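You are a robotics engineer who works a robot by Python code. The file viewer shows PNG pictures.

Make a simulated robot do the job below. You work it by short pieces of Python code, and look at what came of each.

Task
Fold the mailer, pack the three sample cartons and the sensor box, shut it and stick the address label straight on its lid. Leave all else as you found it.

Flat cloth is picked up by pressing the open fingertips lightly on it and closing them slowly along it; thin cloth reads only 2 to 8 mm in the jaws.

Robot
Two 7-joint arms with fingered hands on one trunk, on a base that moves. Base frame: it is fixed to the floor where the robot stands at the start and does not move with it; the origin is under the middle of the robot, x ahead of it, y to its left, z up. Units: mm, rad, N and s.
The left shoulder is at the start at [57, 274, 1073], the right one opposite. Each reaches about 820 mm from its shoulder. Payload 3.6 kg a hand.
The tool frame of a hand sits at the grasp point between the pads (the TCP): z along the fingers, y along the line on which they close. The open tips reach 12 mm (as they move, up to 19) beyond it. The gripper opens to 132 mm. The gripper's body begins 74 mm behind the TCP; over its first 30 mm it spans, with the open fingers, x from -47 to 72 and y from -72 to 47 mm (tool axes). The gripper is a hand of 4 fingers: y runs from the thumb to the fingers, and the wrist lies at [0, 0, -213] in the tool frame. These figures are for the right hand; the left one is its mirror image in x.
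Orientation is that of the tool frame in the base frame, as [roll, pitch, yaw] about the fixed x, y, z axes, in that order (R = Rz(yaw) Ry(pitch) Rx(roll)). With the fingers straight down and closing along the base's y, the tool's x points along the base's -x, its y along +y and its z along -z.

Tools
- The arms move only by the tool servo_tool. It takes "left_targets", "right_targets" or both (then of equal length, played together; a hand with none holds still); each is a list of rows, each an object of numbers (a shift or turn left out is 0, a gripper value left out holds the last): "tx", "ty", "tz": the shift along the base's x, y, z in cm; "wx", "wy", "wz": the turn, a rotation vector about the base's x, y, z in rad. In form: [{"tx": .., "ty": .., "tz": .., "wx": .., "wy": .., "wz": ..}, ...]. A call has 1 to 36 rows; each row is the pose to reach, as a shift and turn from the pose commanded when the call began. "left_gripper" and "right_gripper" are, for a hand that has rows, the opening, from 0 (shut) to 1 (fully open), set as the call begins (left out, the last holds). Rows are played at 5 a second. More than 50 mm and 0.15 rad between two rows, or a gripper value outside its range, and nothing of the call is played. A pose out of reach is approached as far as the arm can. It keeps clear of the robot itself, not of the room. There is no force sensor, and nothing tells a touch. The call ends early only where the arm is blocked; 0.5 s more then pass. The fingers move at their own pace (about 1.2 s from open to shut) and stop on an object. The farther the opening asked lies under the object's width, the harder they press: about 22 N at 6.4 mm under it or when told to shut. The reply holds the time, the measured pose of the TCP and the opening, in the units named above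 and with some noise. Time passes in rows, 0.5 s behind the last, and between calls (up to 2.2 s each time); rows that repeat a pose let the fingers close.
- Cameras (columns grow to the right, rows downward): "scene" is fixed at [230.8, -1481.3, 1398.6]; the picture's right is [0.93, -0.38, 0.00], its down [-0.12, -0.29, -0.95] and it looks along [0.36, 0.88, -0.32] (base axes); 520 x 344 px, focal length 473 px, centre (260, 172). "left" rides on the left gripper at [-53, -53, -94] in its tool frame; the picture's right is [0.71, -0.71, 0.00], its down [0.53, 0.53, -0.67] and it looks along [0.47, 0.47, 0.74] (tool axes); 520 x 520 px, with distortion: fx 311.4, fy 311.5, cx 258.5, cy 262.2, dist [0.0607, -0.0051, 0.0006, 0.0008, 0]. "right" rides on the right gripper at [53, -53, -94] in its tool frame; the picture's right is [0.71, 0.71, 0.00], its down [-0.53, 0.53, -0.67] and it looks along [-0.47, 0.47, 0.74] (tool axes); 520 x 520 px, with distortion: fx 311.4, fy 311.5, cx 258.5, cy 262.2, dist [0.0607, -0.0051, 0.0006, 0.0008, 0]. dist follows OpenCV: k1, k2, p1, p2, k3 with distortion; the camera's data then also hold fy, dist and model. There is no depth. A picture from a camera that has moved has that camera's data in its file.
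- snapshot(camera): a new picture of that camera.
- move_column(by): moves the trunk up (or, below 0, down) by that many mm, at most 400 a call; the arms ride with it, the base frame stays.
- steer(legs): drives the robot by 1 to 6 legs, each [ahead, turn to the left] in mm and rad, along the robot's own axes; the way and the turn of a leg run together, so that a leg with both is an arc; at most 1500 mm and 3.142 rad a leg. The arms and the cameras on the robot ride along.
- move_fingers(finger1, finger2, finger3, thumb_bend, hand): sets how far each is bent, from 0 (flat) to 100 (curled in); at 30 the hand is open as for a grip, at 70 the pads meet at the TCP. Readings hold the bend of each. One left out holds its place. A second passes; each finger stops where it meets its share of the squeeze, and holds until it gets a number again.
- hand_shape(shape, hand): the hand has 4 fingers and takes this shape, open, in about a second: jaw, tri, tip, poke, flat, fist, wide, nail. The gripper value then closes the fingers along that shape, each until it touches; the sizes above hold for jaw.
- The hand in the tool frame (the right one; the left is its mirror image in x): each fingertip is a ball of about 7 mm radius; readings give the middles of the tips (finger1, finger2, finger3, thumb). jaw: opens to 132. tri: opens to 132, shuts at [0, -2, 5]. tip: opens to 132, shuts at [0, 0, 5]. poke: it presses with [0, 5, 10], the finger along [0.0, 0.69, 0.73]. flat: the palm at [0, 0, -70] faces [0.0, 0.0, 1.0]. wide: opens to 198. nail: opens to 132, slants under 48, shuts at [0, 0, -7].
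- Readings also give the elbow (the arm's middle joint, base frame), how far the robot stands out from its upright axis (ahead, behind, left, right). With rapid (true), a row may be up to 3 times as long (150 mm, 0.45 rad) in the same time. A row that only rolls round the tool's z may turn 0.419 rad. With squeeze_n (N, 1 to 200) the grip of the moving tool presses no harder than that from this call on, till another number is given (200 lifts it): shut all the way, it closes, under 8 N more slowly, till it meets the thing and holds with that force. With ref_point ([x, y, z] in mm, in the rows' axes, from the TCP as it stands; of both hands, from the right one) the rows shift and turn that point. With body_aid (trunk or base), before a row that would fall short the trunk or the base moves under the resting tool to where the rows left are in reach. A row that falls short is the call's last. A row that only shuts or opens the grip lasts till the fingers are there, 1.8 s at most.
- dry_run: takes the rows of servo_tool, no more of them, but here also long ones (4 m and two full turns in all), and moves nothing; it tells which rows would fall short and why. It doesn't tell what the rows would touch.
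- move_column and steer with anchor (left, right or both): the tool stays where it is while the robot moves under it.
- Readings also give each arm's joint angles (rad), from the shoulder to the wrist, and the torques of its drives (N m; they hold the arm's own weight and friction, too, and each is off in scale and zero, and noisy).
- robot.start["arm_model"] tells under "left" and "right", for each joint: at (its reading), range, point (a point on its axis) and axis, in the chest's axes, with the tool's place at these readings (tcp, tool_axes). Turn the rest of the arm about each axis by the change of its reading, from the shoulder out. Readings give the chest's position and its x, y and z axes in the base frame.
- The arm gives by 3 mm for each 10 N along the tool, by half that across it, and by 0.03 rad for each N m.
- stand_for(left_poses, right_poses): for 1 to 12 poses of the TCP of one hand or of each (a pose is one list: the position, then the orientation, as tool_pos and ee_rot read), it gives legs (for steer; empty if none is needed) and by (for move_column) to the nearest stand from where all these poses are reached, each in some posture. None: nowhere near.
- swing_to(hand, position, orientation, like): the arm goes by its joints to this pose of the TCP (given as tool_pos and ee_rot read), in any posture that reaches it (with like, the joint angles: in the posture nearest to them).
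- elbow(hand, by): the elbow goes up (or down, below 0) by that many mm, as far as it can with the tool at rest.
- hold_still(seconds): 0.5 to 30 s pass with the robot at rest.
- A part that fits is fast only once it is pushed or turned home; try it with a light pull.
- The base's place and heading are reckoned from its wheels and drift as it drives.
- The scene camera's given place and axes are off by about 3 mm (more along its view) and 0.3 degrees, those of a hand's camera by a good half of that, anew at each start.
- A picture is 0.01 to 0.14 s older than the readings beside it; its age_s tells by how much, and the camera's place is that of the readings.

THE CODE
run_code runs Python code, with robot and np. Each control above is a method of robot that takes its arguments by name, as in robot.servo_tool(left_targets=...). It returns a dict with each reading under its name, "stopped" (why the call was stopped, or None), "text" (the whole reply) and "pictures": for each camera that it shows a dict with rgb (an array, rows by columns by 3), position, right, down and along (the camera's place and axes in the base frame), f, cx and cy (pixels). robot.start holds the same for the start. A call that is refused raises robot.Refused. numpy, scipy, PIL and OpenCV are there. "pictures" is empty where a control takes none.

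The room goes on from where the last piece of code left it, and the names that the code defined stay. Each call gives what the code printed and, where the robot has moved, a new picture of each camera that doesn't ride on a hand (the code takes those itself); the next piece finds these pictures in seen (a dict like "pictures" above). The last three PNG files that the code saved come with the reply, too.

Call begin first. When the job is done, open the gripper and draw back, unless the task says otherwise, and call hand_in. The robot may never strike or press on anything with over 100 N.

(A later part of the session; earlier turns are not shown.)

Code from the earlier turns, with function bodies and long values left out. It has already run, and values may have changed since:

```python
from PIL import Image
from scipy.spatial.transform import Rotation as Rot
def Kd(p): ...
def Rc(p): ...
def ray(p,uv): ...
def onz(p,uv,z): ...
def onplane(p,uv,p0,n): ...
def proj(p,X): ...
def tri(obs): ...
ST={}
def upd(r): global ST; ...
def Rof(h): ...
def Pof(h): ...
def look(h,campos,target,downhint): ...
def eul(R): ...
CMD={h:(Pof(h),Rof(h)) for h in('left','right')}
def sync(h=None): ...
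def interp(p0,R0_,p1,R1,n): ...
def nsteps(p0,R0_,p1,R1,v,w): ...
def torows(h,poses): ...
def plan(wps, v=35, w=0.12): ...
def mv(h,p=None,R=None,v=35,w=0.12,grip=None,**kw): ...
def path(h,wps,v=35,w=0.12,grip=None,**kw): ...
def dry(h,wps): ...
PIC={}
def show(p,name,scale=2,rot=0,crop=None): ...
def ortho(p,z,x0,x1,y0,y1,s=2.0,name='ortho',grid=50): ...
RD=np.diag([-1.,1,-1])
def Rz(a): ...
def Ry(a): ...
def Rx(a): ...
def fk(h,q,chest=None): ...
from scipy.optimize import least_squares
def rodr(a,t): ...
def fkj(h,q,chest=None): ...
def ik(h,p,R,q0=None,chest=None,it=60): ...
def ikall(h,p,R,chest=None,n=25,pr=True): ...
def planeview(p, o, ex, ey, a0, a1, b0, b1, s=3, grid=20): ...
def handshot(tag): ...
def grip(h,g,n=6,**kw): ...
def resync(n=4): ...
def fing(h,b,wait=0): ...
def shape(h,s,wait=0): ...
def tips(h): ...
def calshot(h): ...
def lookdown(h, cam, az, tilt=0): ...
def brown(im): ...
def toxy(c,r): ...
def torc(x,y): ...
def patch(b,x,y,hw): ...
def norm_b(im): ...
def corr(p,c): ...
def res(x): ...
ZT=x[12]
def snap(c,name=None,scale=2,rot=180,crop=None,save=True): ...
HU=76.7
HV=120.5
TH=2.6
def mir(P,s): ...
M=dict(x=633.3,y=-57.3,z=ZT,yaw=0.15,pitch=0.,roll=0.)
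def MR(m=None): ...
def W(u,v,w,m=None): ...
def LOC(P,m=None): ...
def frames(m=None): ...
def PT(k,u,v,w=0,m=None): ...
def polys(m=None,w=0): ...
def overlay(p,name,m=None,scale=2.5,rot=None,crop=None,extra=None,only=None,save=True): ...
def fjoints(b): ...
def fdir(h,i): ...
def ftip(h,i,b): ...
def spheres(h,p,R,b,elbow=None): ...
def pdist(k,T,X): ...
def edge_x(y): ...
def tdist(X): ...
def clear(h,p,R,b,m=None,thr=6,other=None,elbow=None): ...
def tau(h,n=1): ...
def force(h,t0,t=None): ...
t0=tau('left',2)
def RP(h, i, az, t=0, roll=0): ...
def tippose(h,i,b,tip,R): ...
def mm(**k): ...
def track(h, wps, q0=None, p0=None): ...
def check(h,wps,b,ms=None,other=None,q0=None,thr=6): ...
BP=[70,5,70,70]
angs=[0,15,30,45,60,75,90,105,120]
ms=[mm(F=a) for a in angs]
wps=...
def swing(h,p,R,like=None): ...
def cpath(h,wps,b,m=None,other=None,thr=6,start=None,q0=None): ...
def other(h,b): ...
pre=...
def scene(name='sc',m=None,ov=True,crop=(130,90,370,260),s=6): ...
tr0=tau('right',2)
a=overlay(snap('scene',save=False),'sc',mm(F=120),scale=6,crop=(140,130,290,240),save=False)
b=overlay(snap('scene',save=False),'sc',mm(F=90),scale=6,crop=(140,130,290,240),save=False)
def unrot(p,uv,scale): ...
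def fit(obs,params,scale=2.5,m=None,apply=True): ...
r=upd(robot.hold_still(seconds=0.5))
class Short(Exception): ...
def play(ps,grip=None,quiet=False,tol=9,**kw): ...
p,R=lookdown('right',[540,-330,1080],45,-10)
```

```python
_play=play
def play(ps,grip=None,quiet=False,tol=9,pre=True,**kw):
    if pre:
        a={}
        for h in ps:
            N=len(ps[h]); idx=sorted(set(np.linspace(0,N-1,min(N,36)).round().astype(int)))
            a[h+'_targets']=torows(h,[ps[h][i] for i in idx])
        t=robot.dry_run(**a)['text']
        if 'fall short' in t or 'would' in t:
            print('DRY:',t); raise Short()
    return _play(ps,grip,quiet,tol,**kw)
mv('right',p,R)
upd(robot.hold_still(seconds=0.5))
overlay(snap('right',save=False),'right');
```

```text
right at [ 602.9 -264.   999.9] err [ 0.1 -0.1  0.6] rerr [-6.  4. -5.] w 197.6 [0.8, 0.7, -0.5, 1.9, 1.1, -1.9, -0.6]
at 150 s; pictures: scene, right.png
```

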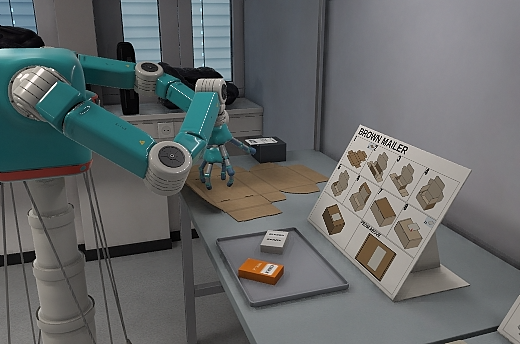

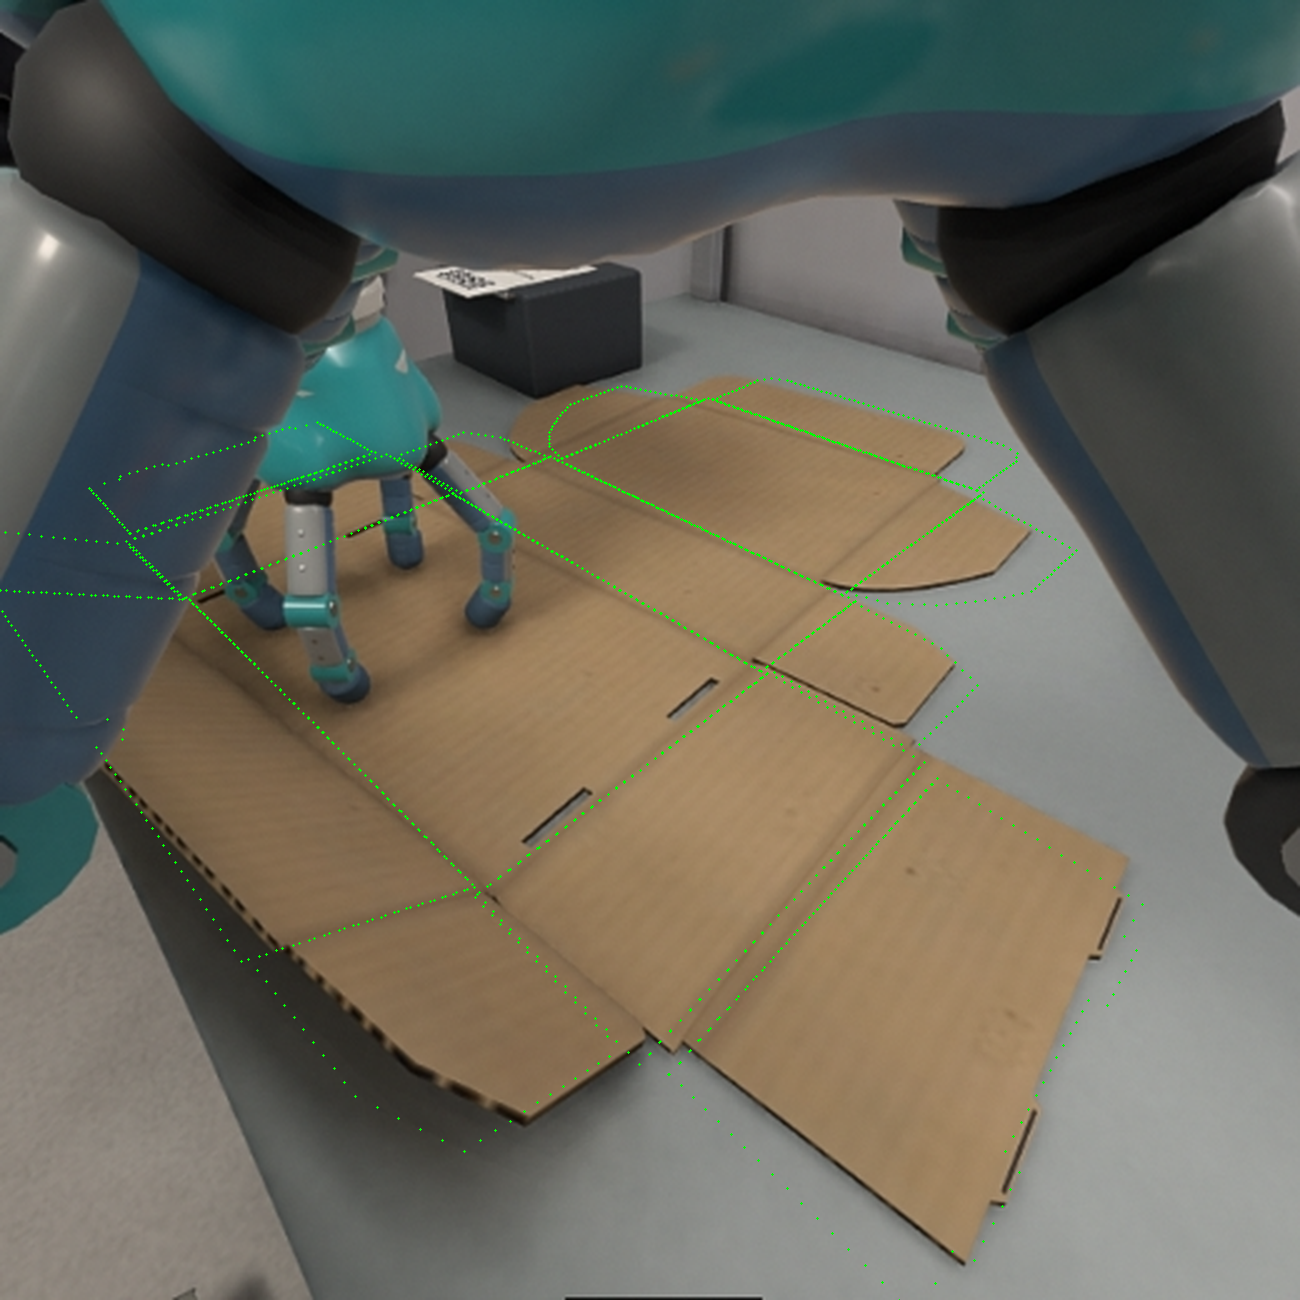

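```python
p=PIC['right']
fit([(p,'iR',-71,-275.8,(966,1260)),(p,'iR',71,-275.8,(1130,858)),(p,'oR',-77.8,-196.3,(675,1048)),(p,'dR',272,-175.8,(1030,532)),(p,'dR',155,-110.3,(822,582)),(p,'eFR',-133,-190,(528,1118)),(p,'F',-150.7,-117.7,(282,947))],['x','y','yaw','F','eFR'])
overlay(p,'right'); print(LOC(tips('left')))
```

```text
{'x': 675.1, 'y': -55.4, 'yaw': 5.1, 'F': 36.3, 'eFR': -0.1} res [-0.2 -0.8 -0.2  0.9  1.   0.2 -1.1  1.9  0.2  2.  -0.7 -0.3  0.7  0.3]
[[-41.4  66.1   6.6]
 [-48.   -0.8   7.7]
 [ 19.3  -6.    8.2]
 [ 25.7  60.7   7.2]]
at 150 s; pictures: right.png
```

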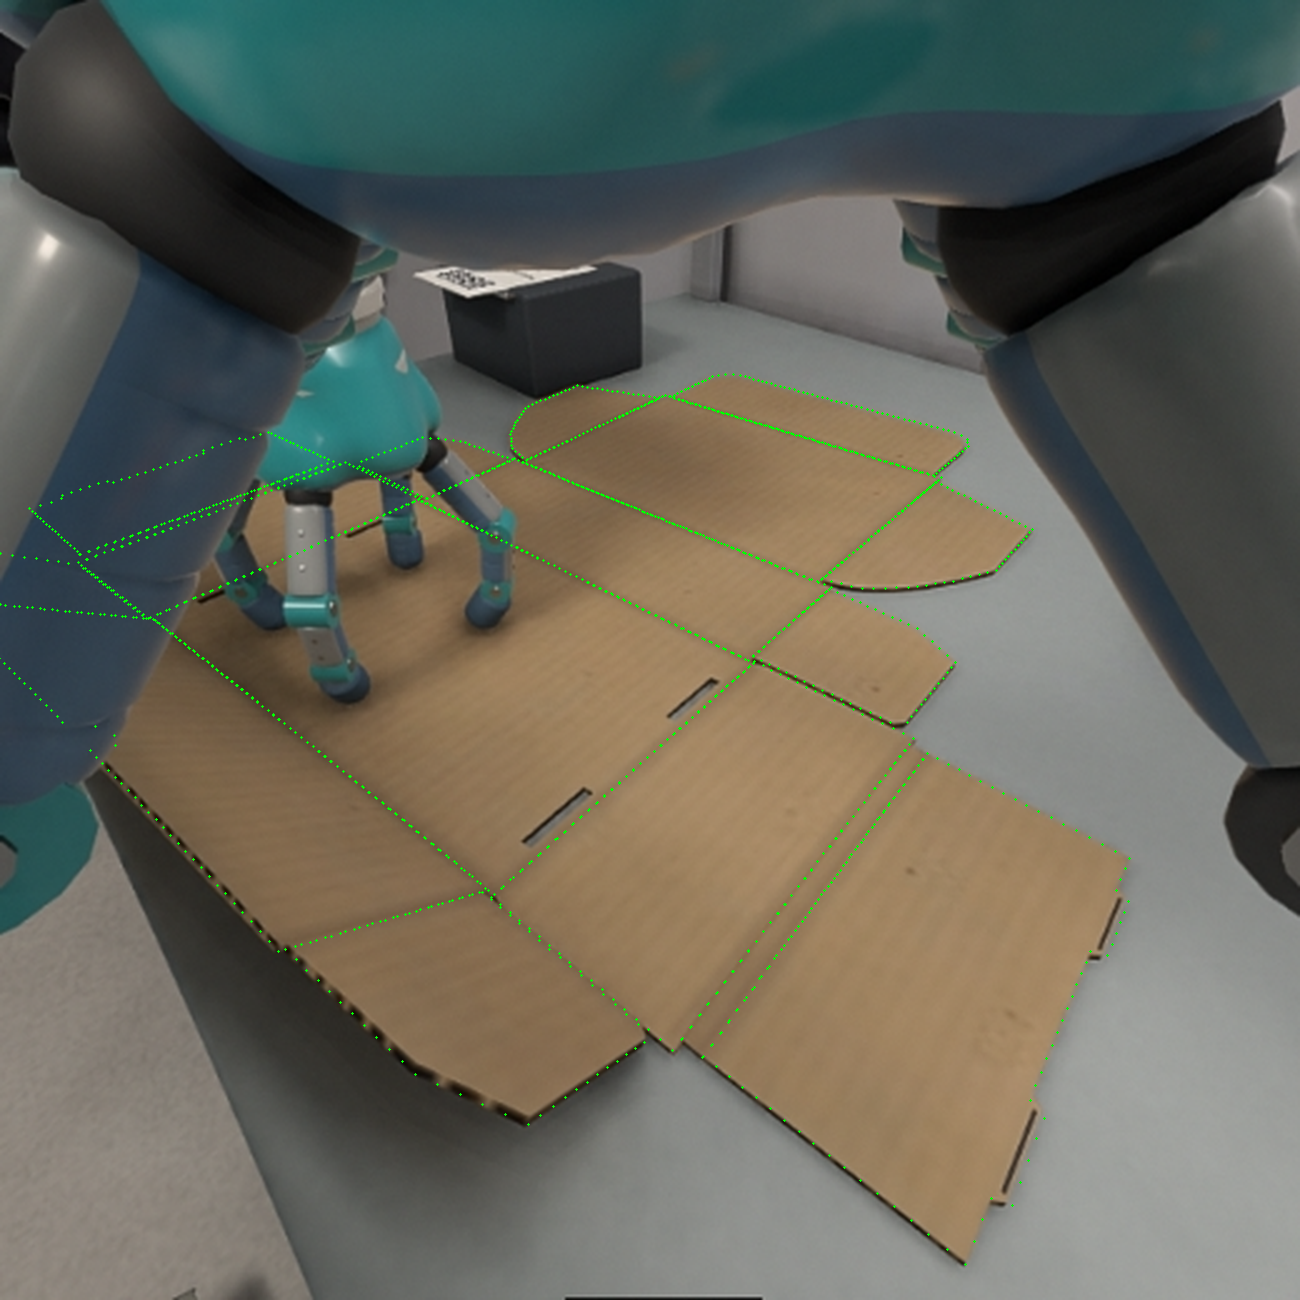

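```python
t1=tau('left',2)
pl,Rl=CMD['left']
mv('left',pl+[0,0,-1],quiet=True)
c=np.array([M['x'],M['y'],0]); dR=Rz(-5)
pn=dR@(pl-c)+c+[-40,0,-1]
mv('left',pn,dR@Rl,v=6,w=0.03)
print(force('left',t0),ST['left_bend'])
M.update(x=M['x']-40,yaw=0.1)
overlay(snap('right',save=False),'right');
```

```text
left at [627.4 -26.6 865.8] err [ 1.7 -0.3  3.6] rerr [-2.  3. -0.] w 55.4 [1.5, 0.3, -1.7, 1.2, -1.5, 1.1, 1.8]
[2.7 0.5 6.4] [43.0, 47.0, 47.0, 45.0]
at 154 s; pictures: scene, right.png
```

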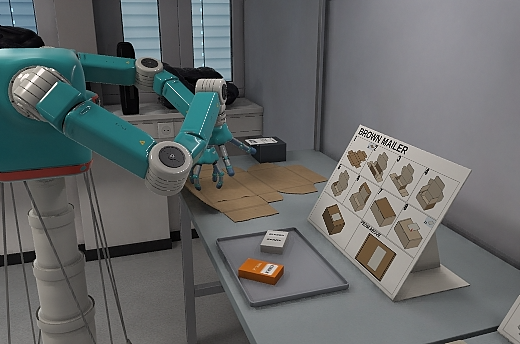

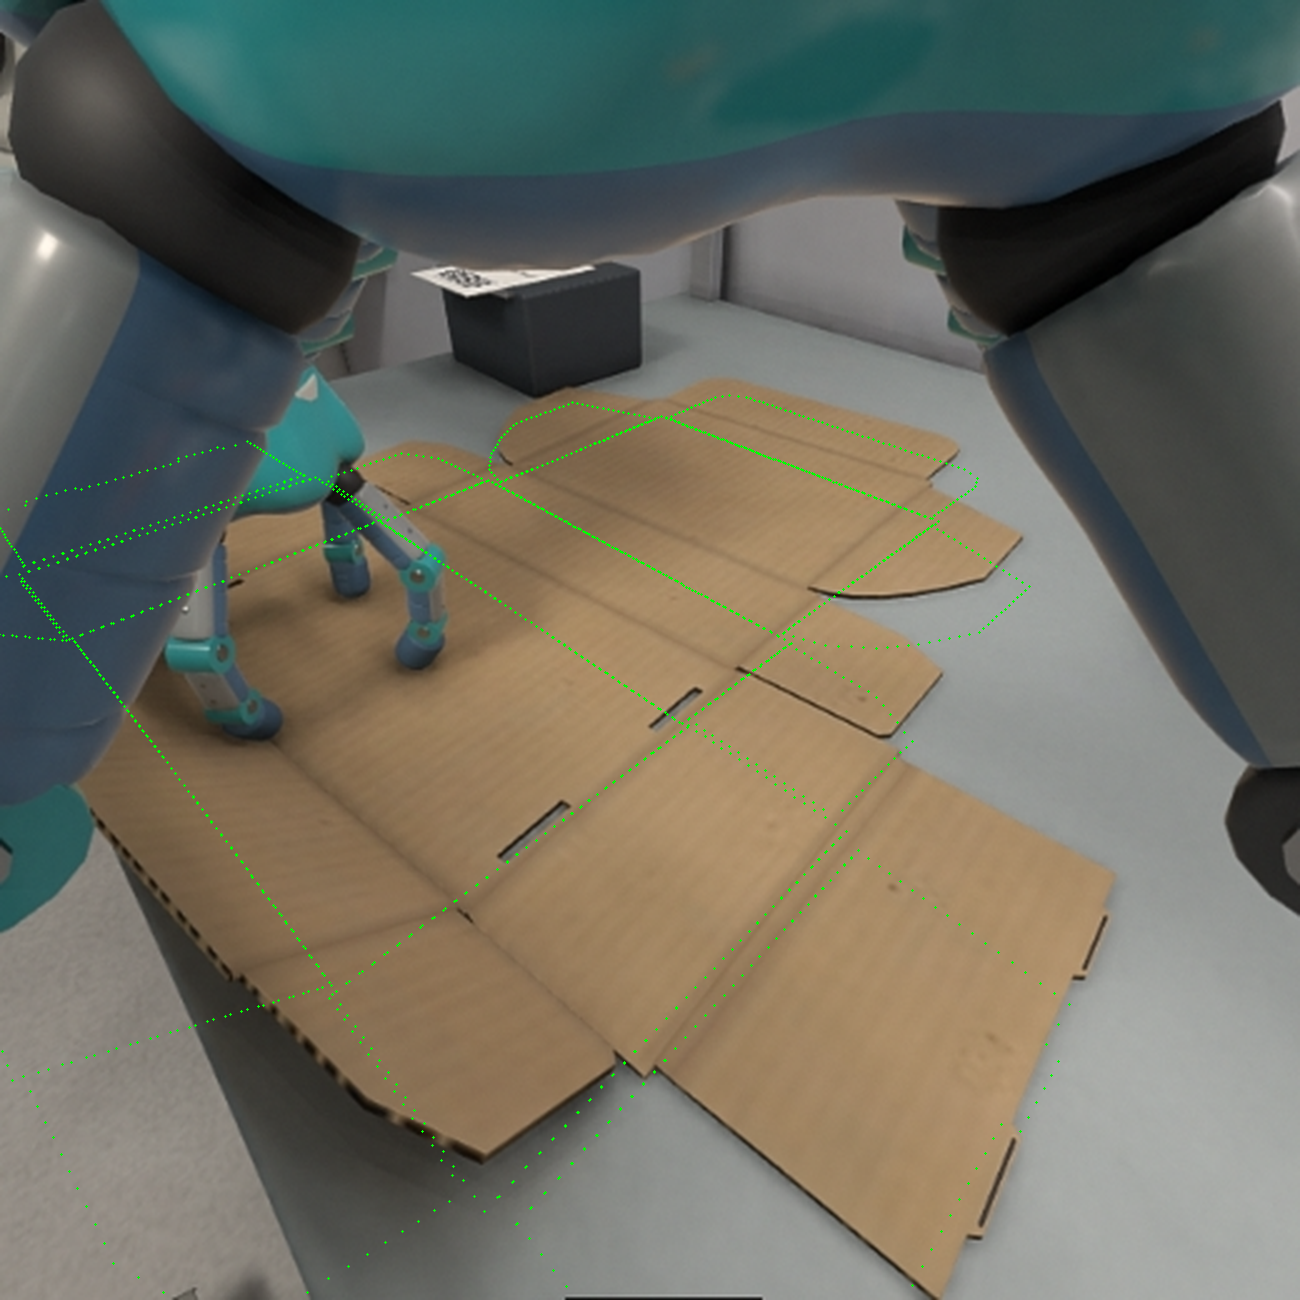

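```python
p=PIC['right']
fit([(p,'iR',-71,-275.8,(940,1299)),(p,'iR',71,-275.8,(1116,876)),(p,'oR',-77.8,-196.3,(648,1074)),(p,'dR',272,-175.8,(1022,538)),(p,'dR',155,-110.3,(809,588)),(p,'eFR',-133,-190,(484,1156)),(p,'F',-150.7,-117.7,(234,977))],['x','y','yaw','F'])
M['eFR']=0
mv('left',CMD['left'][0]+[5,0,25])
BH=[45]*4
fing('left',BH)
RH=Rz(M['yaw']+135)@RD
mv('left',W(33,-10,25),RH)
t0=tau('left',3)
for z in [13,10,8,6]:
    mv('left',W(33,-10,z),quiet=True,v=6); print(z,Pof('left')-CMD['left'][0],force('left',t0),tips('left')[:,2]-ZT,ST['left_bend'])
angs=[25,45,60,75,90,105,120,132]
ms=[mm(F=a) for a in angs]
wps=[tippose('right',1,5,PT('F',-HU-57,-40,-TH-7.3,m),RP('right',1,40,np.interp(a,[25,60,132],[38,32,12]))) for a,m in zip(angs,ms)]
pre=[tippose('right',1,5,W(-175,-100,110),RP('right',1,40,25)),tippose('right',1,5,W(-170,-70,20),wps[0][1])]
check('right',pre+wps,BP,[M]*2+ms,other('left',BH))
print(clear('left',*CMD['left'],BH,ms[-1],thr=15))
```

```text
{'x': 665.8, 'y': -55.7, 'yaw': 5.0, 'F': 35.4} res [ 0.6 -0.6  0.1  0.8  1.8  0.2 -0.8  1.3 -0.1  1.  -1.1 -0.7 -0.6 -0.1]
left at [631.5 -24.5 886.8] err [ 0.8  1.8 -0.4] rerr [ 3.  2. -0.] w 52.2 [1.5, 0.3, -1.7, 1.2, -1.4, 1.1, 1.8]
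DRY: left hand would fall short: row 3 (row 3: the arm is stretched; short by 4.0 mm and 0.0 rad; the last pose is in reach with the trunk moved by -50.0 mm; with body_aid the robot looks for a place from which the rows are in reach)
left fingertips at the last pose, as now bent (base frame): [[663.0, -32.0, 873.0], [669.0, -100.0, 873.0], [737.0, -94.0, 873.0], [731.0, -26.0, 873.0]]
Traceback (most recent call last):
  File "code35", line 9, in <module>
    mv('left',W(33,-10,25),RH)
    ~~^^^^^^^^^^^^^^^^^^^^^^^^
  File "code4", line 42, in mv
    return play(plan({h:[(p,R)]},v,w),None if grip is None else {h:grip},**kw)
  File "code32", line 11, in play
    print('DRY:',t); raise Short()
                     ^^^^^^^^^^^^^
Short
at 155 s; pictures: scene
```

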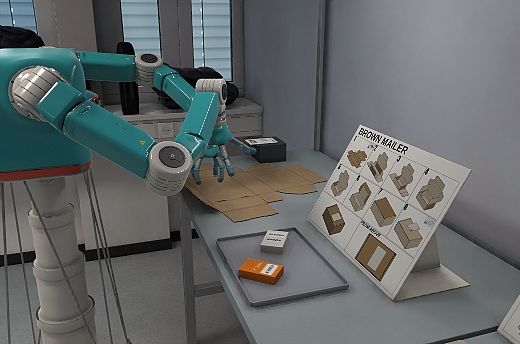

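```python
r=upd(robot.move_column(by=-70,anchor='both')); print(r['stopped'],ST['chest position'],[Pof(h)-CMD[h][0] for h in CMD])
resync(2)
mv('left',W(33,0,25),RH)
t0=tau('left',3)
for z in [13,10,8,6]:
    mv('left',W(33,0,z),quiet=True,v=6); print(z,Pof('left')-CMD['left'][0],force('left',t0),tips('left')[:,2]-ZT,ST['left_bend'])
angs=[25,45,60,75,90,105,120,132]
ms=[mm(F=a) for a in angs]
wps=[tippose('right',1,5,PT('F',-HU-57,-35,-TH-7.3,m),RP('right',1,40,np.interp(a,[25,60,132],[38,32,12]))) for a,m in zip(angs,ms)]
pre=[tippose('right',1,5,W(-160,-100,110),RP('right',1,40,25)),tippose('right',1,5,W(-165,-70,20),wps[0][1])]
check('right',pre+wps,BP,[M]*2+ms,other('left',BH))
print(clear('left',*CMD['left'],BH,ms[-1],thr=15))
```

```text
None [150.9, -62.5, 1160.0] [array([1.4, 1.1, 4.1]), array([0. , 1. , 0.9])]
left shift [1.4 0.6 1.7] sd [0.1 0.  0.1]
right shift [0.8 1.8 0.7] sd [0.  0.  0.1]
left at [698.5 -53.3 877.9] err [-0.2 -0.5  0.2] rerr [-1. -2. -3.] w 52.9 [1.6, 0.1, -1.6, 0.7, -1.3, 1.3, 1.7]
13 [-1.4  0.4 -0.1] [-0.5  1.   2.9] [7.4 8.8 8.5 7.4] [45.0, 45.0, 45.0, 45.0]
10 [-1.8  0.5  2.1] [0.2 1.3 7.8] [7.8 8.  7.8 6.6] [45.0, 45.0, 45.0, 45.0]
8 [-0.6  0.9  5.2] [-0.6  1.8 12.1] [8.3 8.6 8.7 7.5] [45.0, 44.0, 45.0, 45.0]
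6 [-2.  -1.8  6.5] [-2.2  1.3 17.1] [7.2 7.9 7.4 7.2] [44.0, 45.0, 44.0, 44.0]
0 [ 451.5 -222.5  913.4] e23 [0.4, 0.5, -0.5, 2.5, 0.8, -2.0, 0.5] []
1 [ 454.1 -184.5  806. ] e18 [-0.4, -0.2, -0.3, 2.4, 0.1, -1.5, -0.7] []
2 [ 483.9 -146.8  801. ] e0 [-0.3, -0.2, -0.4, 2.3, 0.0, -1.5, -0.5] ['F/f1.2 -0']
3 [ 489.9 -148.5  823.2] e0 [-0.1, -0.2, -0.4, 2.3, 0.0, -1.6, -0.4] ['F/f1.3 -0']
4 [ 498.2 -149.4  837.4] e0 [-0.0, -0.2, -0.4, 2.3, 0.0, -1.8, -0.4] ['F/f1.3 -0']
5 [ 507.9 -150.9  850.9] e0 [0.1, -0.2, -0.4, 2.2, 0.0, -1.9, -0.3] ['F/f1.3 0', 'table/f2.2 4']
6 [ 519.5 -152.   861. ] e0 [0.3, 0.0, -0.4, 2.2, 0.2, -2.0, -0.0] ['F/f1.3 -0', 'table/f2.3 0']
7 [ 532.  -152.7  867.6] e0 [0.5, 0.2, -0.6, 2.1, 0.5, -2.0, 0.3] ['F/f1.3 0', 'table/f3.3 3']
8 [ 544.4 -153.2  870.4] e0 [0.6, 0.3, -0.6, 2.0, 0.6, -2.0, 0.3] ['F/f1.3 0', 'HAND f1.3/f1.0 33']
9 [ 553.7 -153.5  870.1] e0 [0.7, 0.3, -0.6, 2.0, 0.7, -2.0, 0.4] ['F/f1.3 -0', 'HAND f1.3/f1.0 22']
['base/f0.3 -6', 'F/f1.0 12', 'B/f2.2 1', 'table/f0.3 -4']
at 163 s; pictures: scene
```

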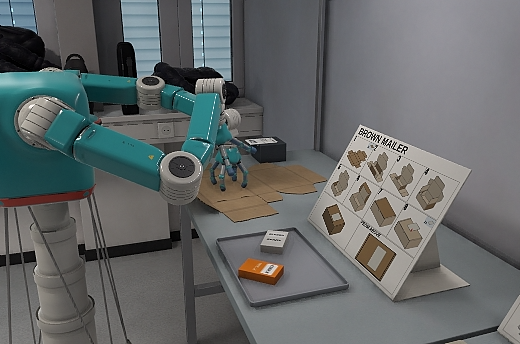

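```python
wps=[tippose('right',1,5,PT('F',-HU-57,-25,-TH-7.3,m),RP('right',1,25,np.interp(a,[25,60,132],[24,18,3]))) for a,m in zip(angs,ms)]
pre=[tippose('right',1,5,W(-130,-60,110),RP('right',1,25,10)),tippose('right',1,5,W(-160,-35,50),wps[0][1]),tippose('right',1,5,W(-155,-35,18),wps[0][1])]
check('right',pre+wps,BP,[M]*3+ms,other('left',BH))
cpath('right',pre,BP,None,other('left',BH))
dry('right',pre+wps);
```

```text
0 [ 457.3 -166.   936.5] e0 [1.1, 0.7, -1.0, 2.4, 1.2, -1.8, 1.3] []
1 [ 433.5 -139.8  854.9] e0 [1.1, 0.6, -1.5, 2.4, 0.6, -1.6, 1.5] []
2 [ 438.5 -139.4  822.9] e0 [1.0, 0.6, -1.5, 2.4, 0.6, -1.5, 1.6] []
3 [ 460.5 -127.4  819.9] e0 [1.1, 0.6, -1.5, 2.3, 0.6, -1.5, 1.5] ['F/f1.1 -2']
4 [ 467.  -127.8  842.9] e0 [1.1, 0.6, -1.5, 2.3, 0.8, -1.5, 1.5] ['F/f1.3 -0']
5 [ 475.7 -127.7  857.6] e0 [1.2, 0.6, -1.4, 2.2, 0.9, -1.5, 1.5] ['F/f1.3 -0']
6 [ 486.7 -127.4  870.3] e0 [1.2, 0.6, -1.4, 2.2, 1.0, -1.5, 1.4] ['F/f1.3 -0']
7 [ 499.6 -126.9  879.4] e0 [1.3, 0.6, -1.4, 2.1, 1.1, -1.5, 1.3] ['F/f1.3 -0']
8 [ 513.3 -126.2  884.8] e0 [1.3, 0.6, -1.4, 2.0, 1.2, -1.4, 1.3] ['F/f1.3 0']
9 [ 526.8 -125.4  886.3] e0 [1.4, 0.6, -1.4, 1.9, 1.3, -1.4, 1.2] ['F/f1.3 0', 'HAND f1.3/f1.0 35']
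10 [ 536.8 -124.8  884.9] e0 [1.4, 0.6, -1.4, 1.9, 1.4, -1.4, 1.1] ['F/f1.3 -0', 'HAND f1.3/f1.0 25']
clear: {} ik err [0, 0, 0]
every row is in reach
right fingertips at the last pose, as now bent (base frame): [[491.0, -32.0, 902.0], [628.0, -82.0, 906.0], [579.0, -220.0, 903.0], [440.0, -171.0, 898.0]]
at 163 s; pictures: scene
```

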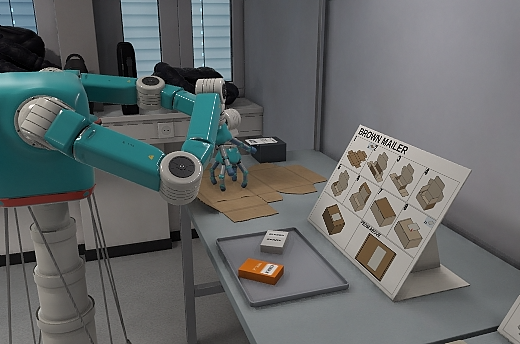

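```python
mv('left',W(33,0,5),quiet=True)
fing('right',BP)
path('right',pre,v=30)
path('right',wps[:6],v=12)
print(ST['right_bend'],ST['right_fingertips'][1],force('left',t0),LOC(tips('right')[1]))
scene(m=mm(F=105),crop=(140,120,340,240))
overlay(snap('left',save=False),'left',mm(F=105),scale=2);
```

```text
STOPPED None ['left'] [(array([697.4, -52.8, 866.8]), array([698.7, -52.8, 857.7]), [1.587, 0.12, -1.635, 0.686, -1.319, 1.299, 1.702])]
Traceback (most recent call last):
  File "code38", line 2, in <module>
    mv('left',W(33,0,5),quiet=True)
    ~~^^^^^^^^^^^^^^^^^^^^^^^^^^^^^
  File "code4", line 42, in mv
    return play(plan({h:[(p,R)]},v,w),None if grip is None else {h:grip},**kw)
  File "code32", line 12, in play
    return _play(ps,grip,quiet,tol,**kw)
  File "code31", line 20, in play
    raise Short()
Short
at 163 s; pictures: scene
```

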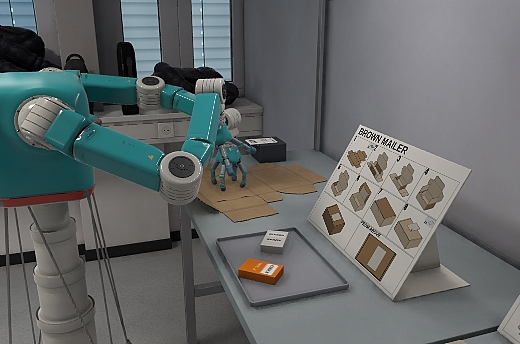

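```python
CMD['left']=(W(33,0,5),RH)
play.__defaults__=(None,False,15,True)
print(force('left',t0))
fing('right',BP)
path('right',pre,v=30)
path('right',wps[:6],v=12)
print(ST['right_bend'],ST['right_fingertips'][1],force('left',t0),LOC(tips('right')[1]))
scene(m=mm(F=105),crop=(140,120,340,240))
overlay(snap('left',save=False),'left',mm(F=105),scale=2);
```

```text
[-1.5  1.6 21.2]
right at [ 438.  -139.8  823.8] err [-0.5 -0.4  0.9] rerr [-5. -5.  2.] w 0.1 [0.9, 0.6, -1.5, 2.4, 0.5, -1.6, 1.5]
right at [ 508.7 -127.   886.2] err [-4.6 -0.8  1.4] rerr [-2.  4.  7.] w 0.1 [1.2, 0.6, -1.2, 2.1, 1.1, -1.6, 1.2]
[68.0, 7.0, 68.0, 70.0] [0.1, 94.3, -6.8] [ 0.1  1.3 20. ] [-76.2 -25.1  54. ]
at 171 s; pictures: scene, sc.png, left.png
```

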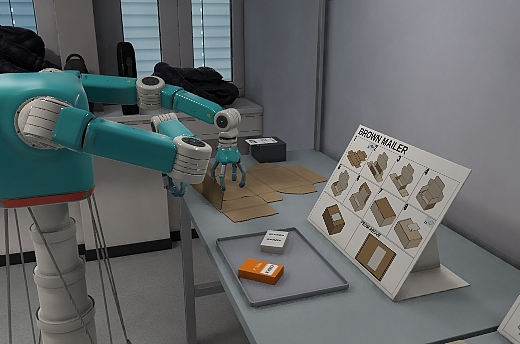

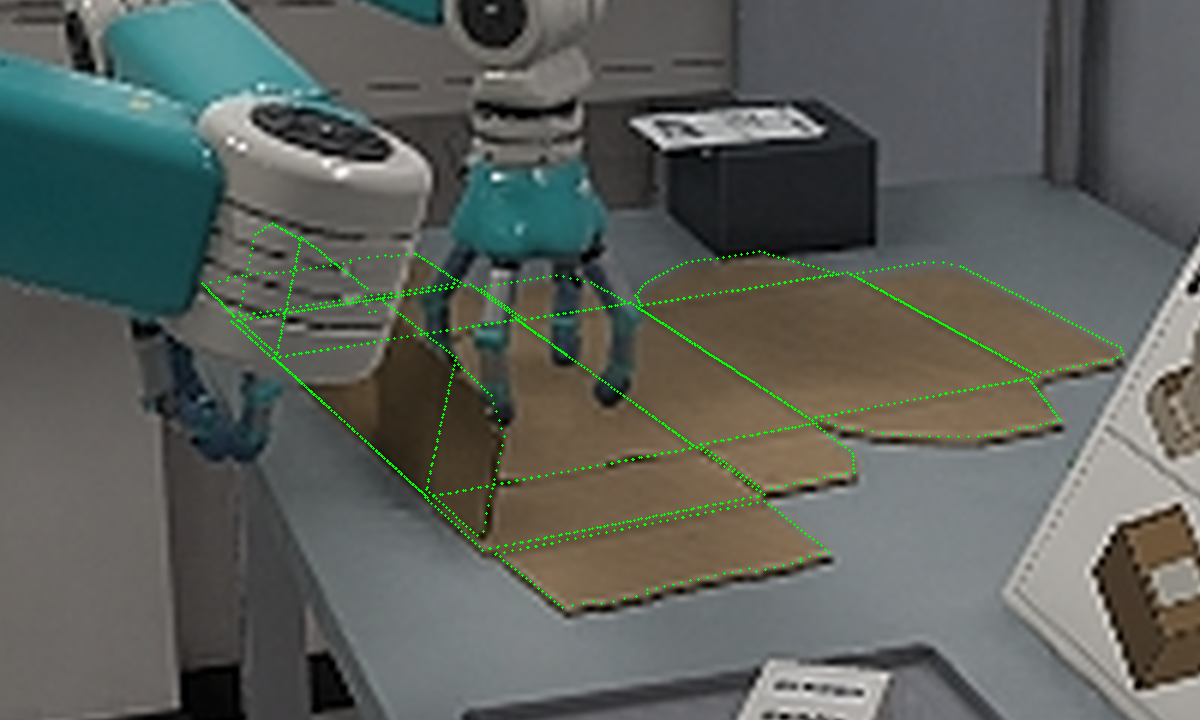

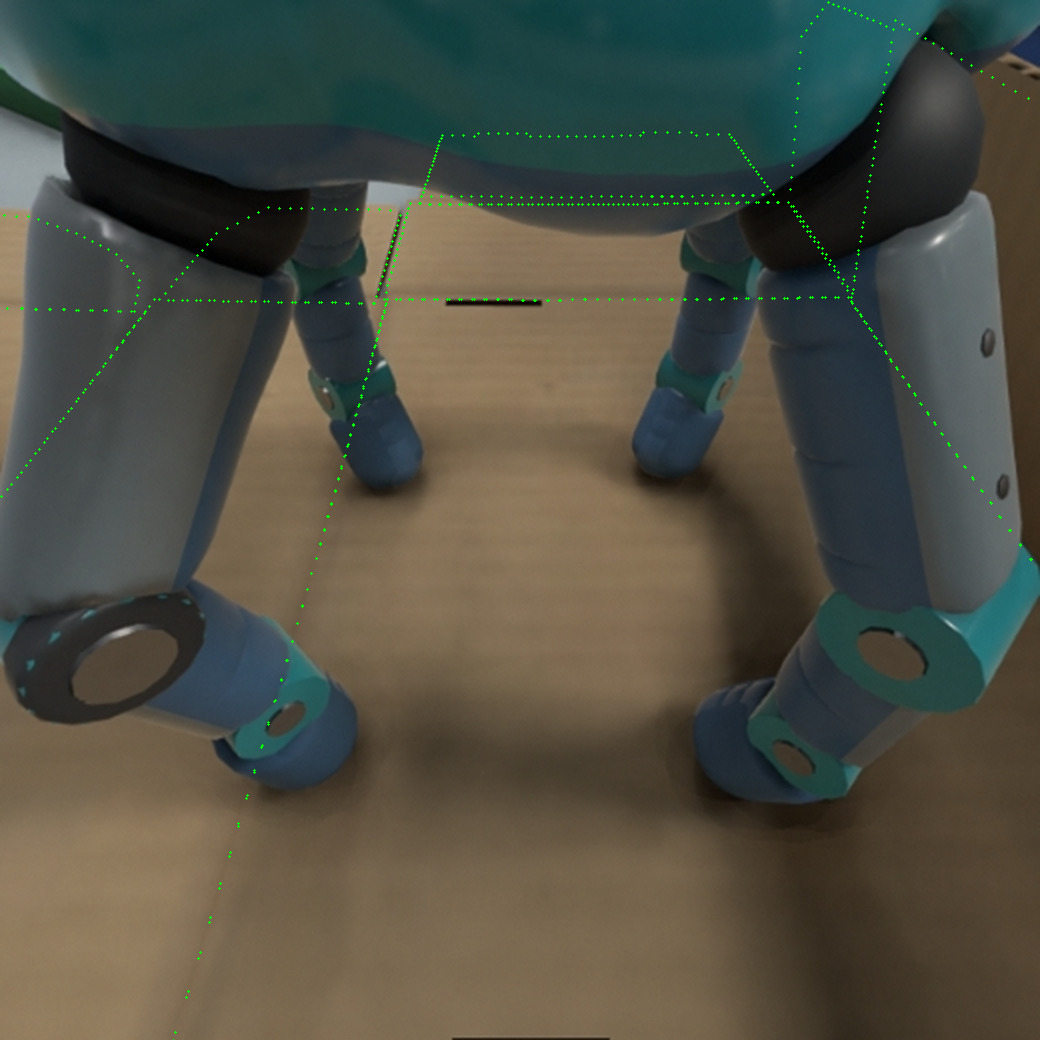

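```python
def tipang(h,i,k='F'):
    L=LOC(tips(h)[i]); du,dw={'F':-(L[0]+HU),'B':L[0]-HU,'oL':L[1]-HV,'oR':-L[1]-HV}[k],L[2]+TH/2
    r=np.hypot(du,dw); return round(np.degrees(np.arctan2(dw,du)+np.arcsin(8.6/r)),1),round(r,1)
print(tipang('right',1))
path('right',wps[6:],v=10)
print(tipang('right',1),ST['right_bend'],force('left',t0))
a=overlay(snap('scene',save=False),'sc',mm(F=127),scale=6,crop=(150,130,300,240),save=False)
path('right',[wps[6],wps[5],wps[4],wps[3]],v=15)
b=overlay(snap('scene',save=False),'sc',mm(F=90),scale=6,crop=(150,130,300,240),save=False)
Image.fromarray(np.hstack([a,b])).save('sc.png')
VR=lookdown('right',[560,-340,1080],55,-5)
path('right',[(CMD['right'][0]+[0,-20,90],None),VR])
shape('right','wide',0.5)
overlay(snap('right',save=False),'right',mm(F=90));
```

```text
(np.float64(99.4), np.float64(55.3))
right at [ 533.5 -124.3  885.5] err [-3.3  0.5  0.6] rerr [ 2. -4.  5.] w 0.1 [1.2, 0.5, -1.2, 1.9, 1.2, -1.6, 1.1]
(np.float64(129.3), np.float64(55.6)) [68.0, 5.0, 68.0, 70.0] [ 0.5  1.2 19.7]
right at [ 485.  -129.2  868.5] err [-1.7 -1.8 -1.8] rerr [-6. -1.  7.] w 0.1 [1.1, 0.6, -1.3, 2.2, 1.0, -1.6, 1.3]
right at [ 605.5 -271.7  991. ] err [-0.6 -1.6 -0.7] rerr [1. 2. 7.] w 0.1 [1.3, 1.0, -1.0, 1.8, 1.6, -1.6, -0.6]
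at 179 s; pictures: scene, sc.png, right.png
```

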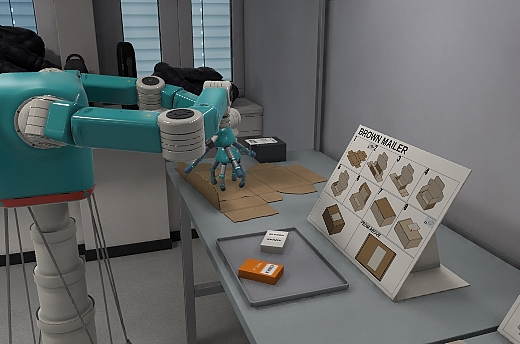

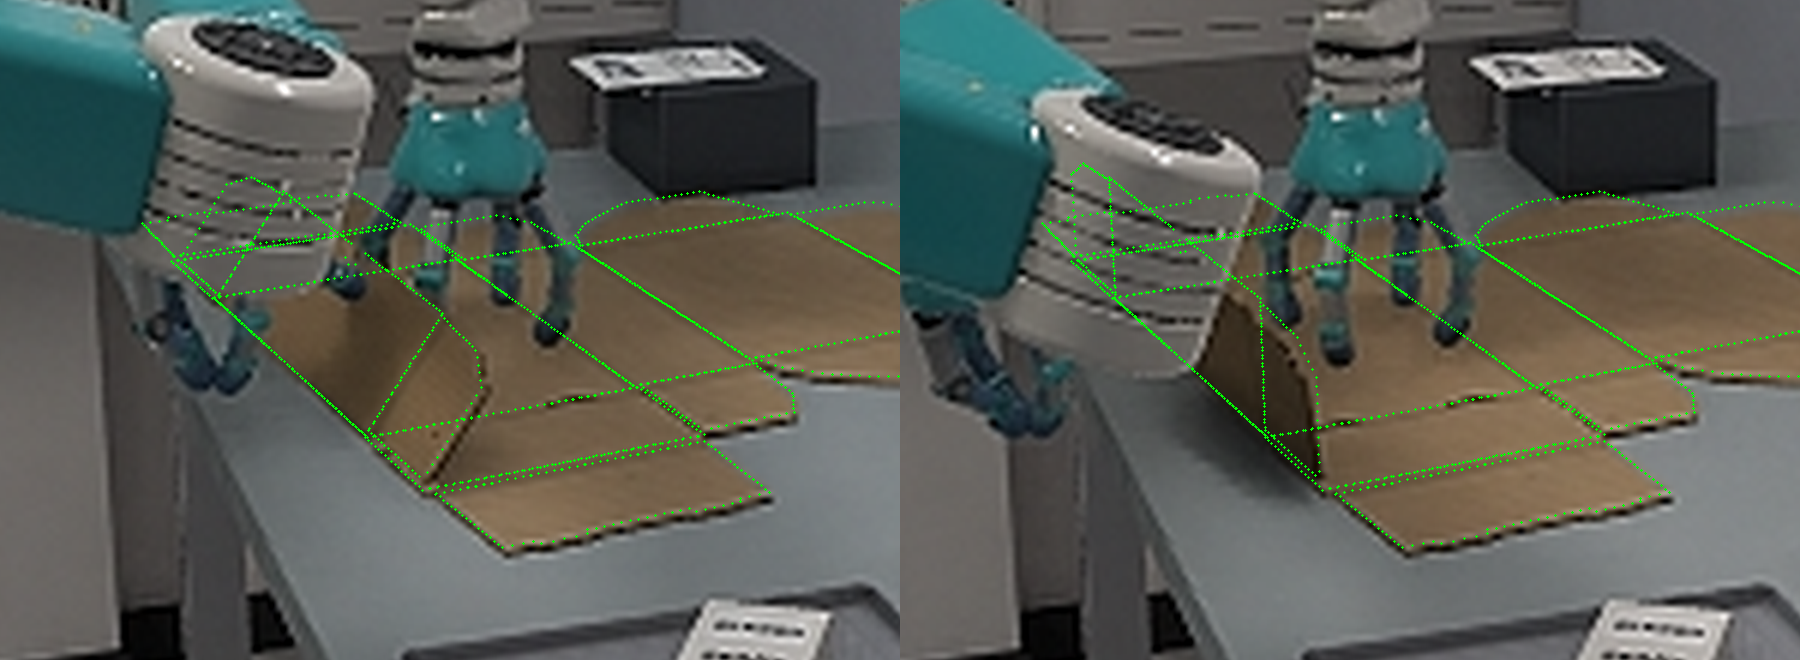

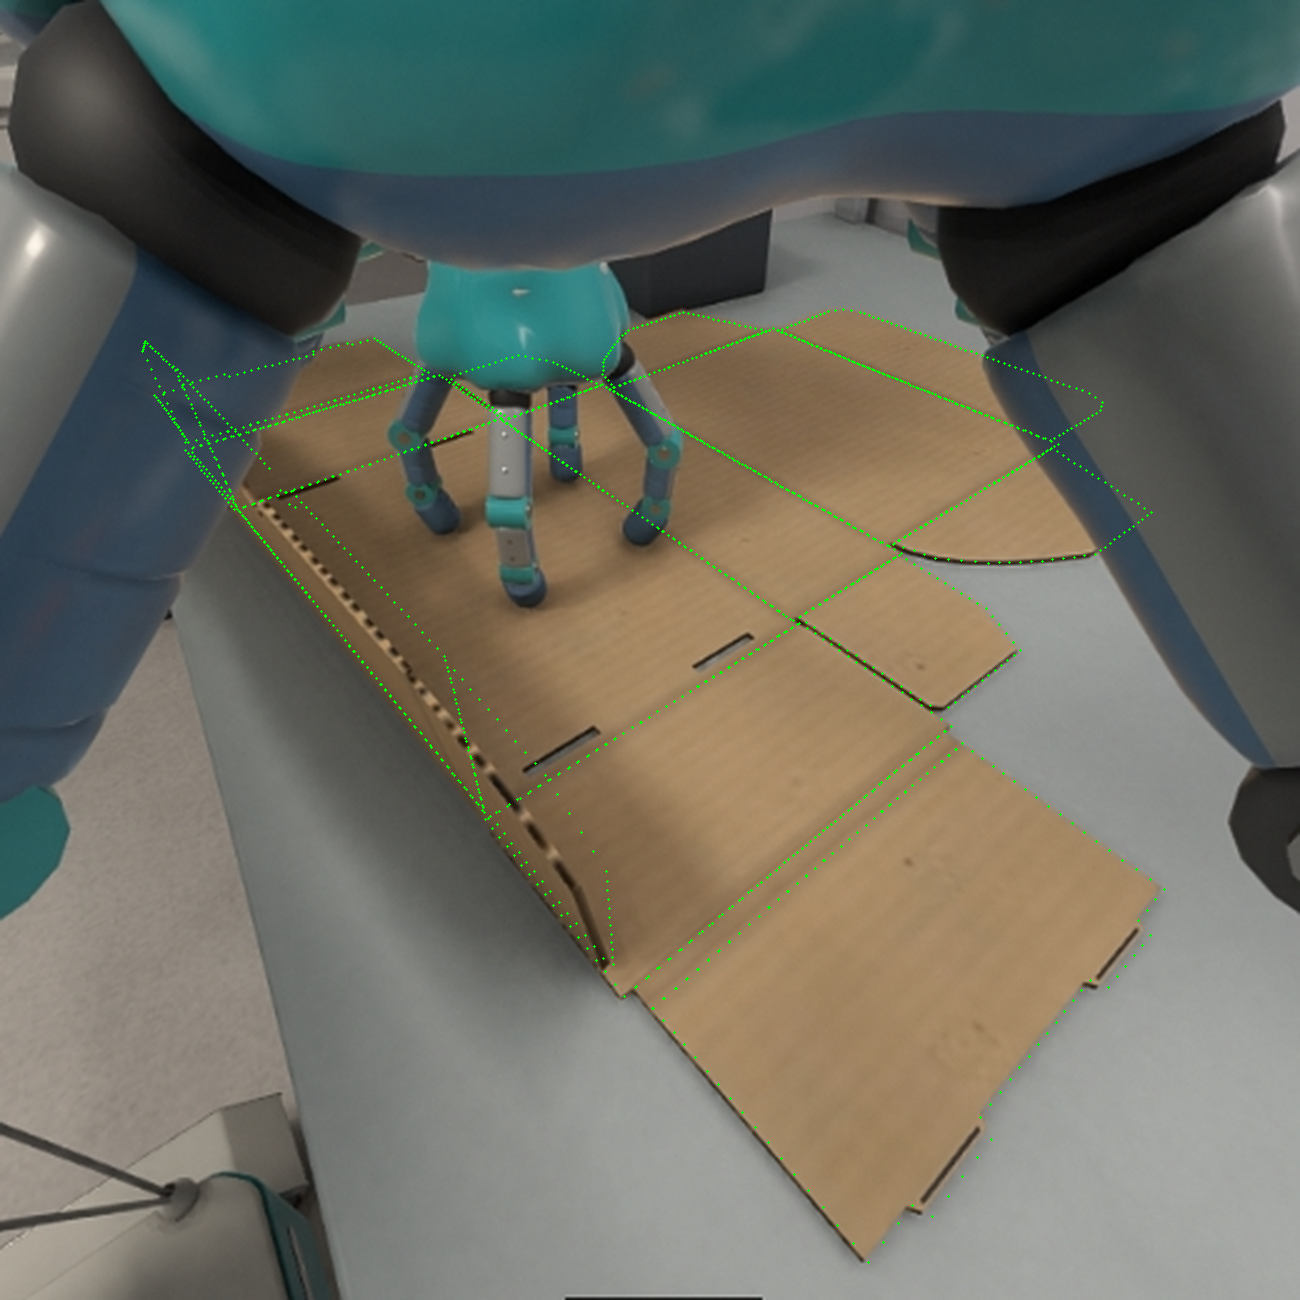

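```python
p=PIC['right']
fit([(p,'iR',-71,-275.8,(866,1256)),(p,'iR',71,-275.8,(1160,888)),(p,'oR',-77.8,-196.3,(624,994)),(p,'dR',155,-110.3,(893,545)),(p,'eFR',-133,-190,(581,886)),(p,'F',-150.7,-10,(267,503))],['x','y','yaw','F'])
overlay(p,'right',scale=4,crop=(70,160,330,420));
```

```text
{'x': 665.8, 'y': -55.1, 'yaw': 4.9, 'F': 82.1} res [ 0.1 -0.9 -1.4  0.6  0.7  0.6  0.1  1.6 -0.3  0.1  0.9  1.2]
at 179 s; pictures: right.png
```

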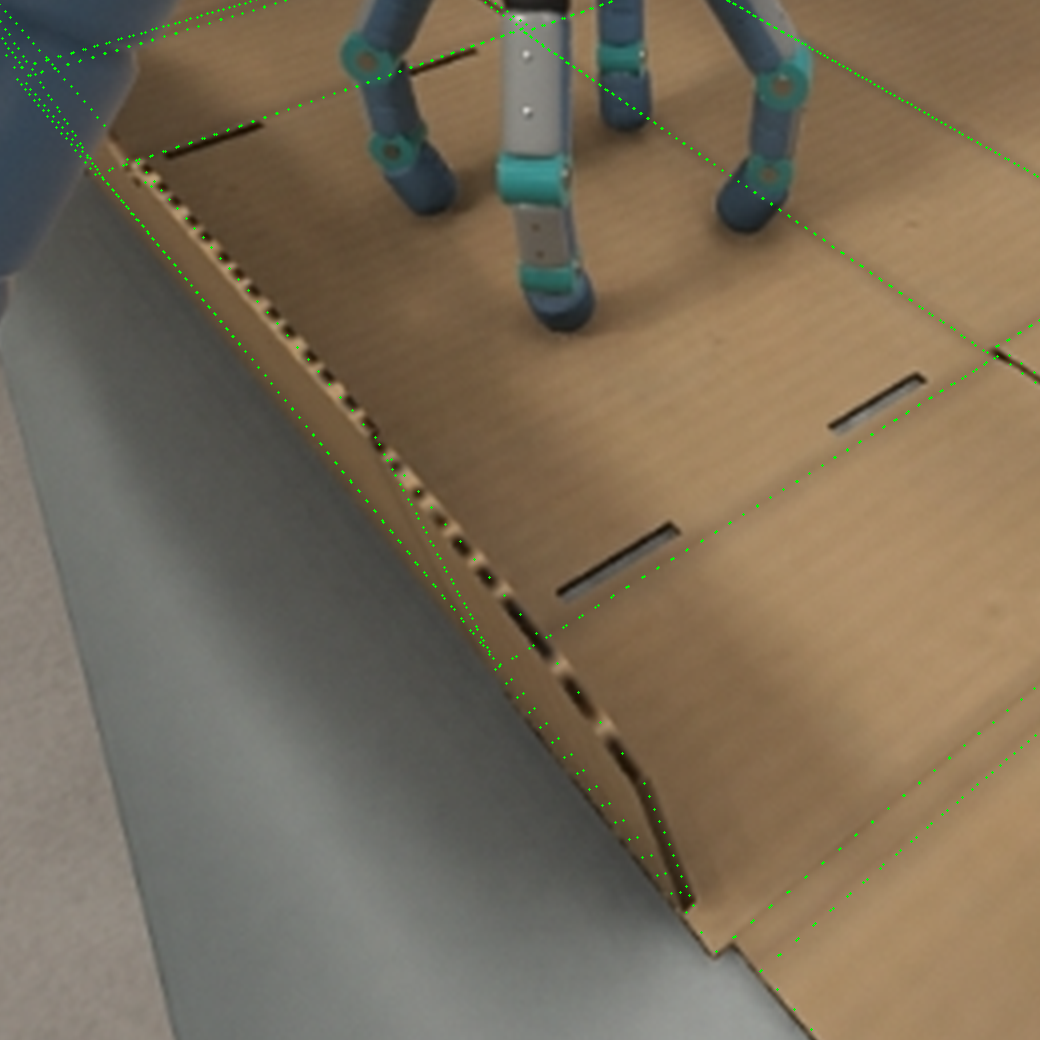

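```python
angs=[72,90,105,120,130,138]
ms=[mm(F=a) for a in angs]
wps=[tippose('right',1,5,PT('F',-HU-57,-25,-TH-7.3,m),RP('right',1,25,np.interp(a,[25,60,132],[24,18,3]))) for a,m in zip(angs,ms)]
pre=[tippose('right',1,5,W(-120,-50,120),RP('right',1,25,10))]
fing('right',BP)
cpath('right',pre+wps[:1],BP,None,other('left',BH))
path('right',pre+wps[:1],v=30)
path('right',wps[1:],v=12)
print(tipang('right',1),ST['right_bend'],force('left',t0))
upd(robot.hold_still(seconds=1))
path('right',wps[-2::-1],v=15)
path('right',[(CMD['right'][0]+[0,-20,90],None),VR])
shape('right','wide',0.5)
overlay(snap('right',save=False),'right',mm(F=87),scale=4,crop=(70,160,330,420));
```

```text
clear: {} ik err [0, 0]
right at [ 484.4 -127.4  867. ] err [ 0.1 -0.7 -1. ] rerr [-4. -3.  3.] w 0.0 [1.1, 0.6, -1.3, 2.2, 0.9, -1.6, 1.3]
right at [ 540.  -125.4  881.8] err [-1.5 -1.7  0.5] rerr [ 4. -8. 11.] w 0.0 [1.2, 0.5, -1.2, 1.9, 1.2, -1.6, 1.1]
(np.float64(136.1), np.float64(56.6)) [68.0, 6.0, 68.0, 70.0] [-0.1  1.4 20. ]
right at [ 484.6 -127.5  867.2] err [ 0.3 -0.8 -0.8] rerr [-0.  1.  1.] w 0.0 [1.1, 0.6, -1.3, 2.2, 0.9, -1.6, 1.3]
right at [ 605.2 -272.2  991.5] err [-0.9 -2.1 -0.2] rerr [ 3. -6.  4.] w 0.0 [1.3, 1.0, -1.0, 1.9, 1.6, -1.6, -0.6]
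at 193 s; pictures: scene, right.png
```

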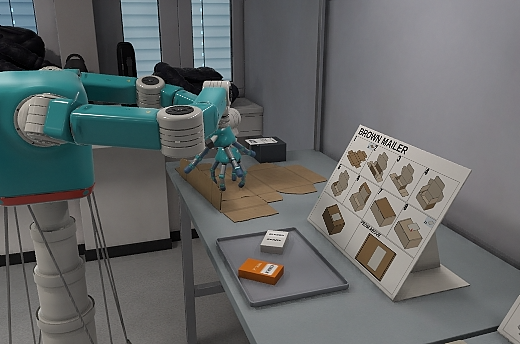

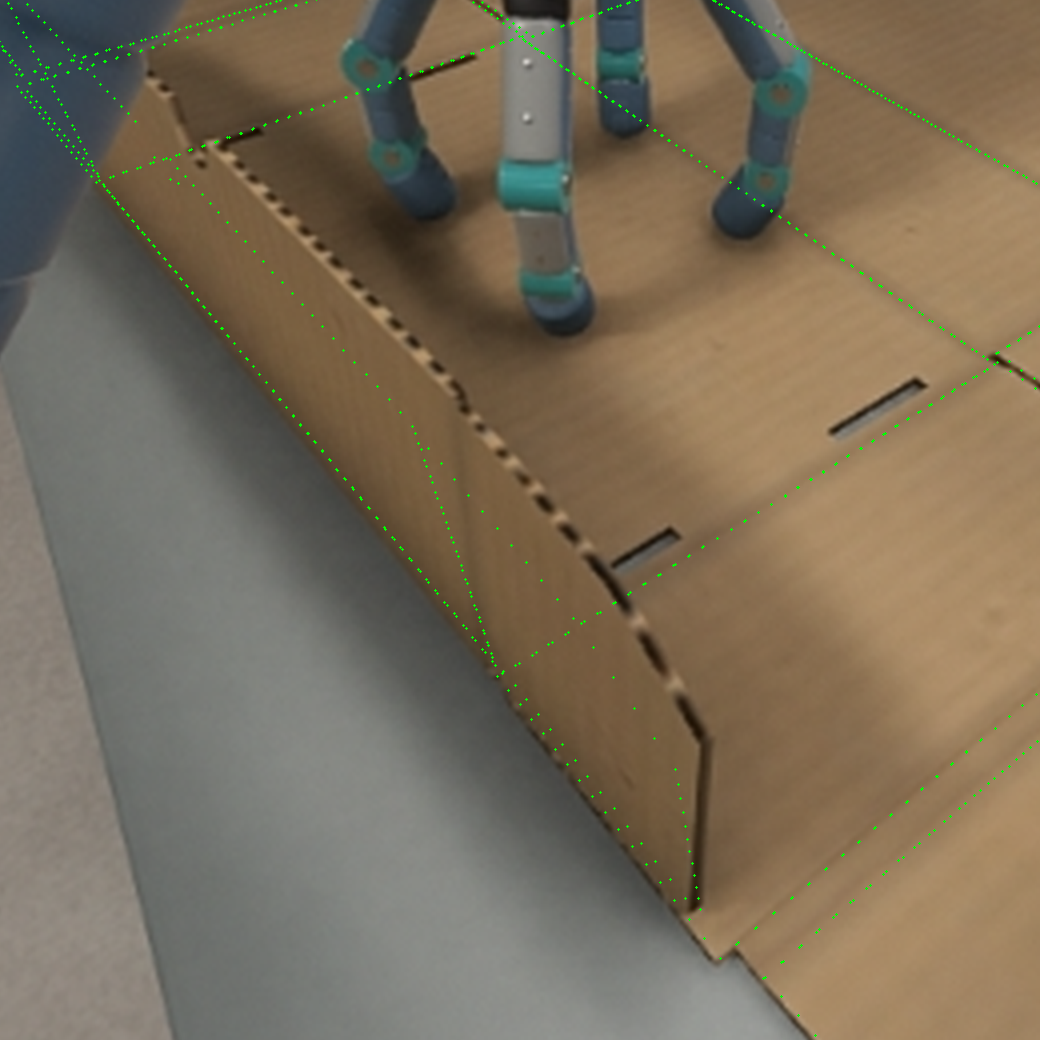

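```python
p=PIC['right']
fit([(p,'eFR',-133,-190,(711+280,741+640))],['F'],scale=4)
upd(robot.hold_still(seconds=10))
overlay(snap('right',save=False),'right',scale=4,crop=(70,160,330,420));
```

```text
{'F': 92.8} res [-0.3 -0.4]
at 203 s; pictures: scene, right.png
```

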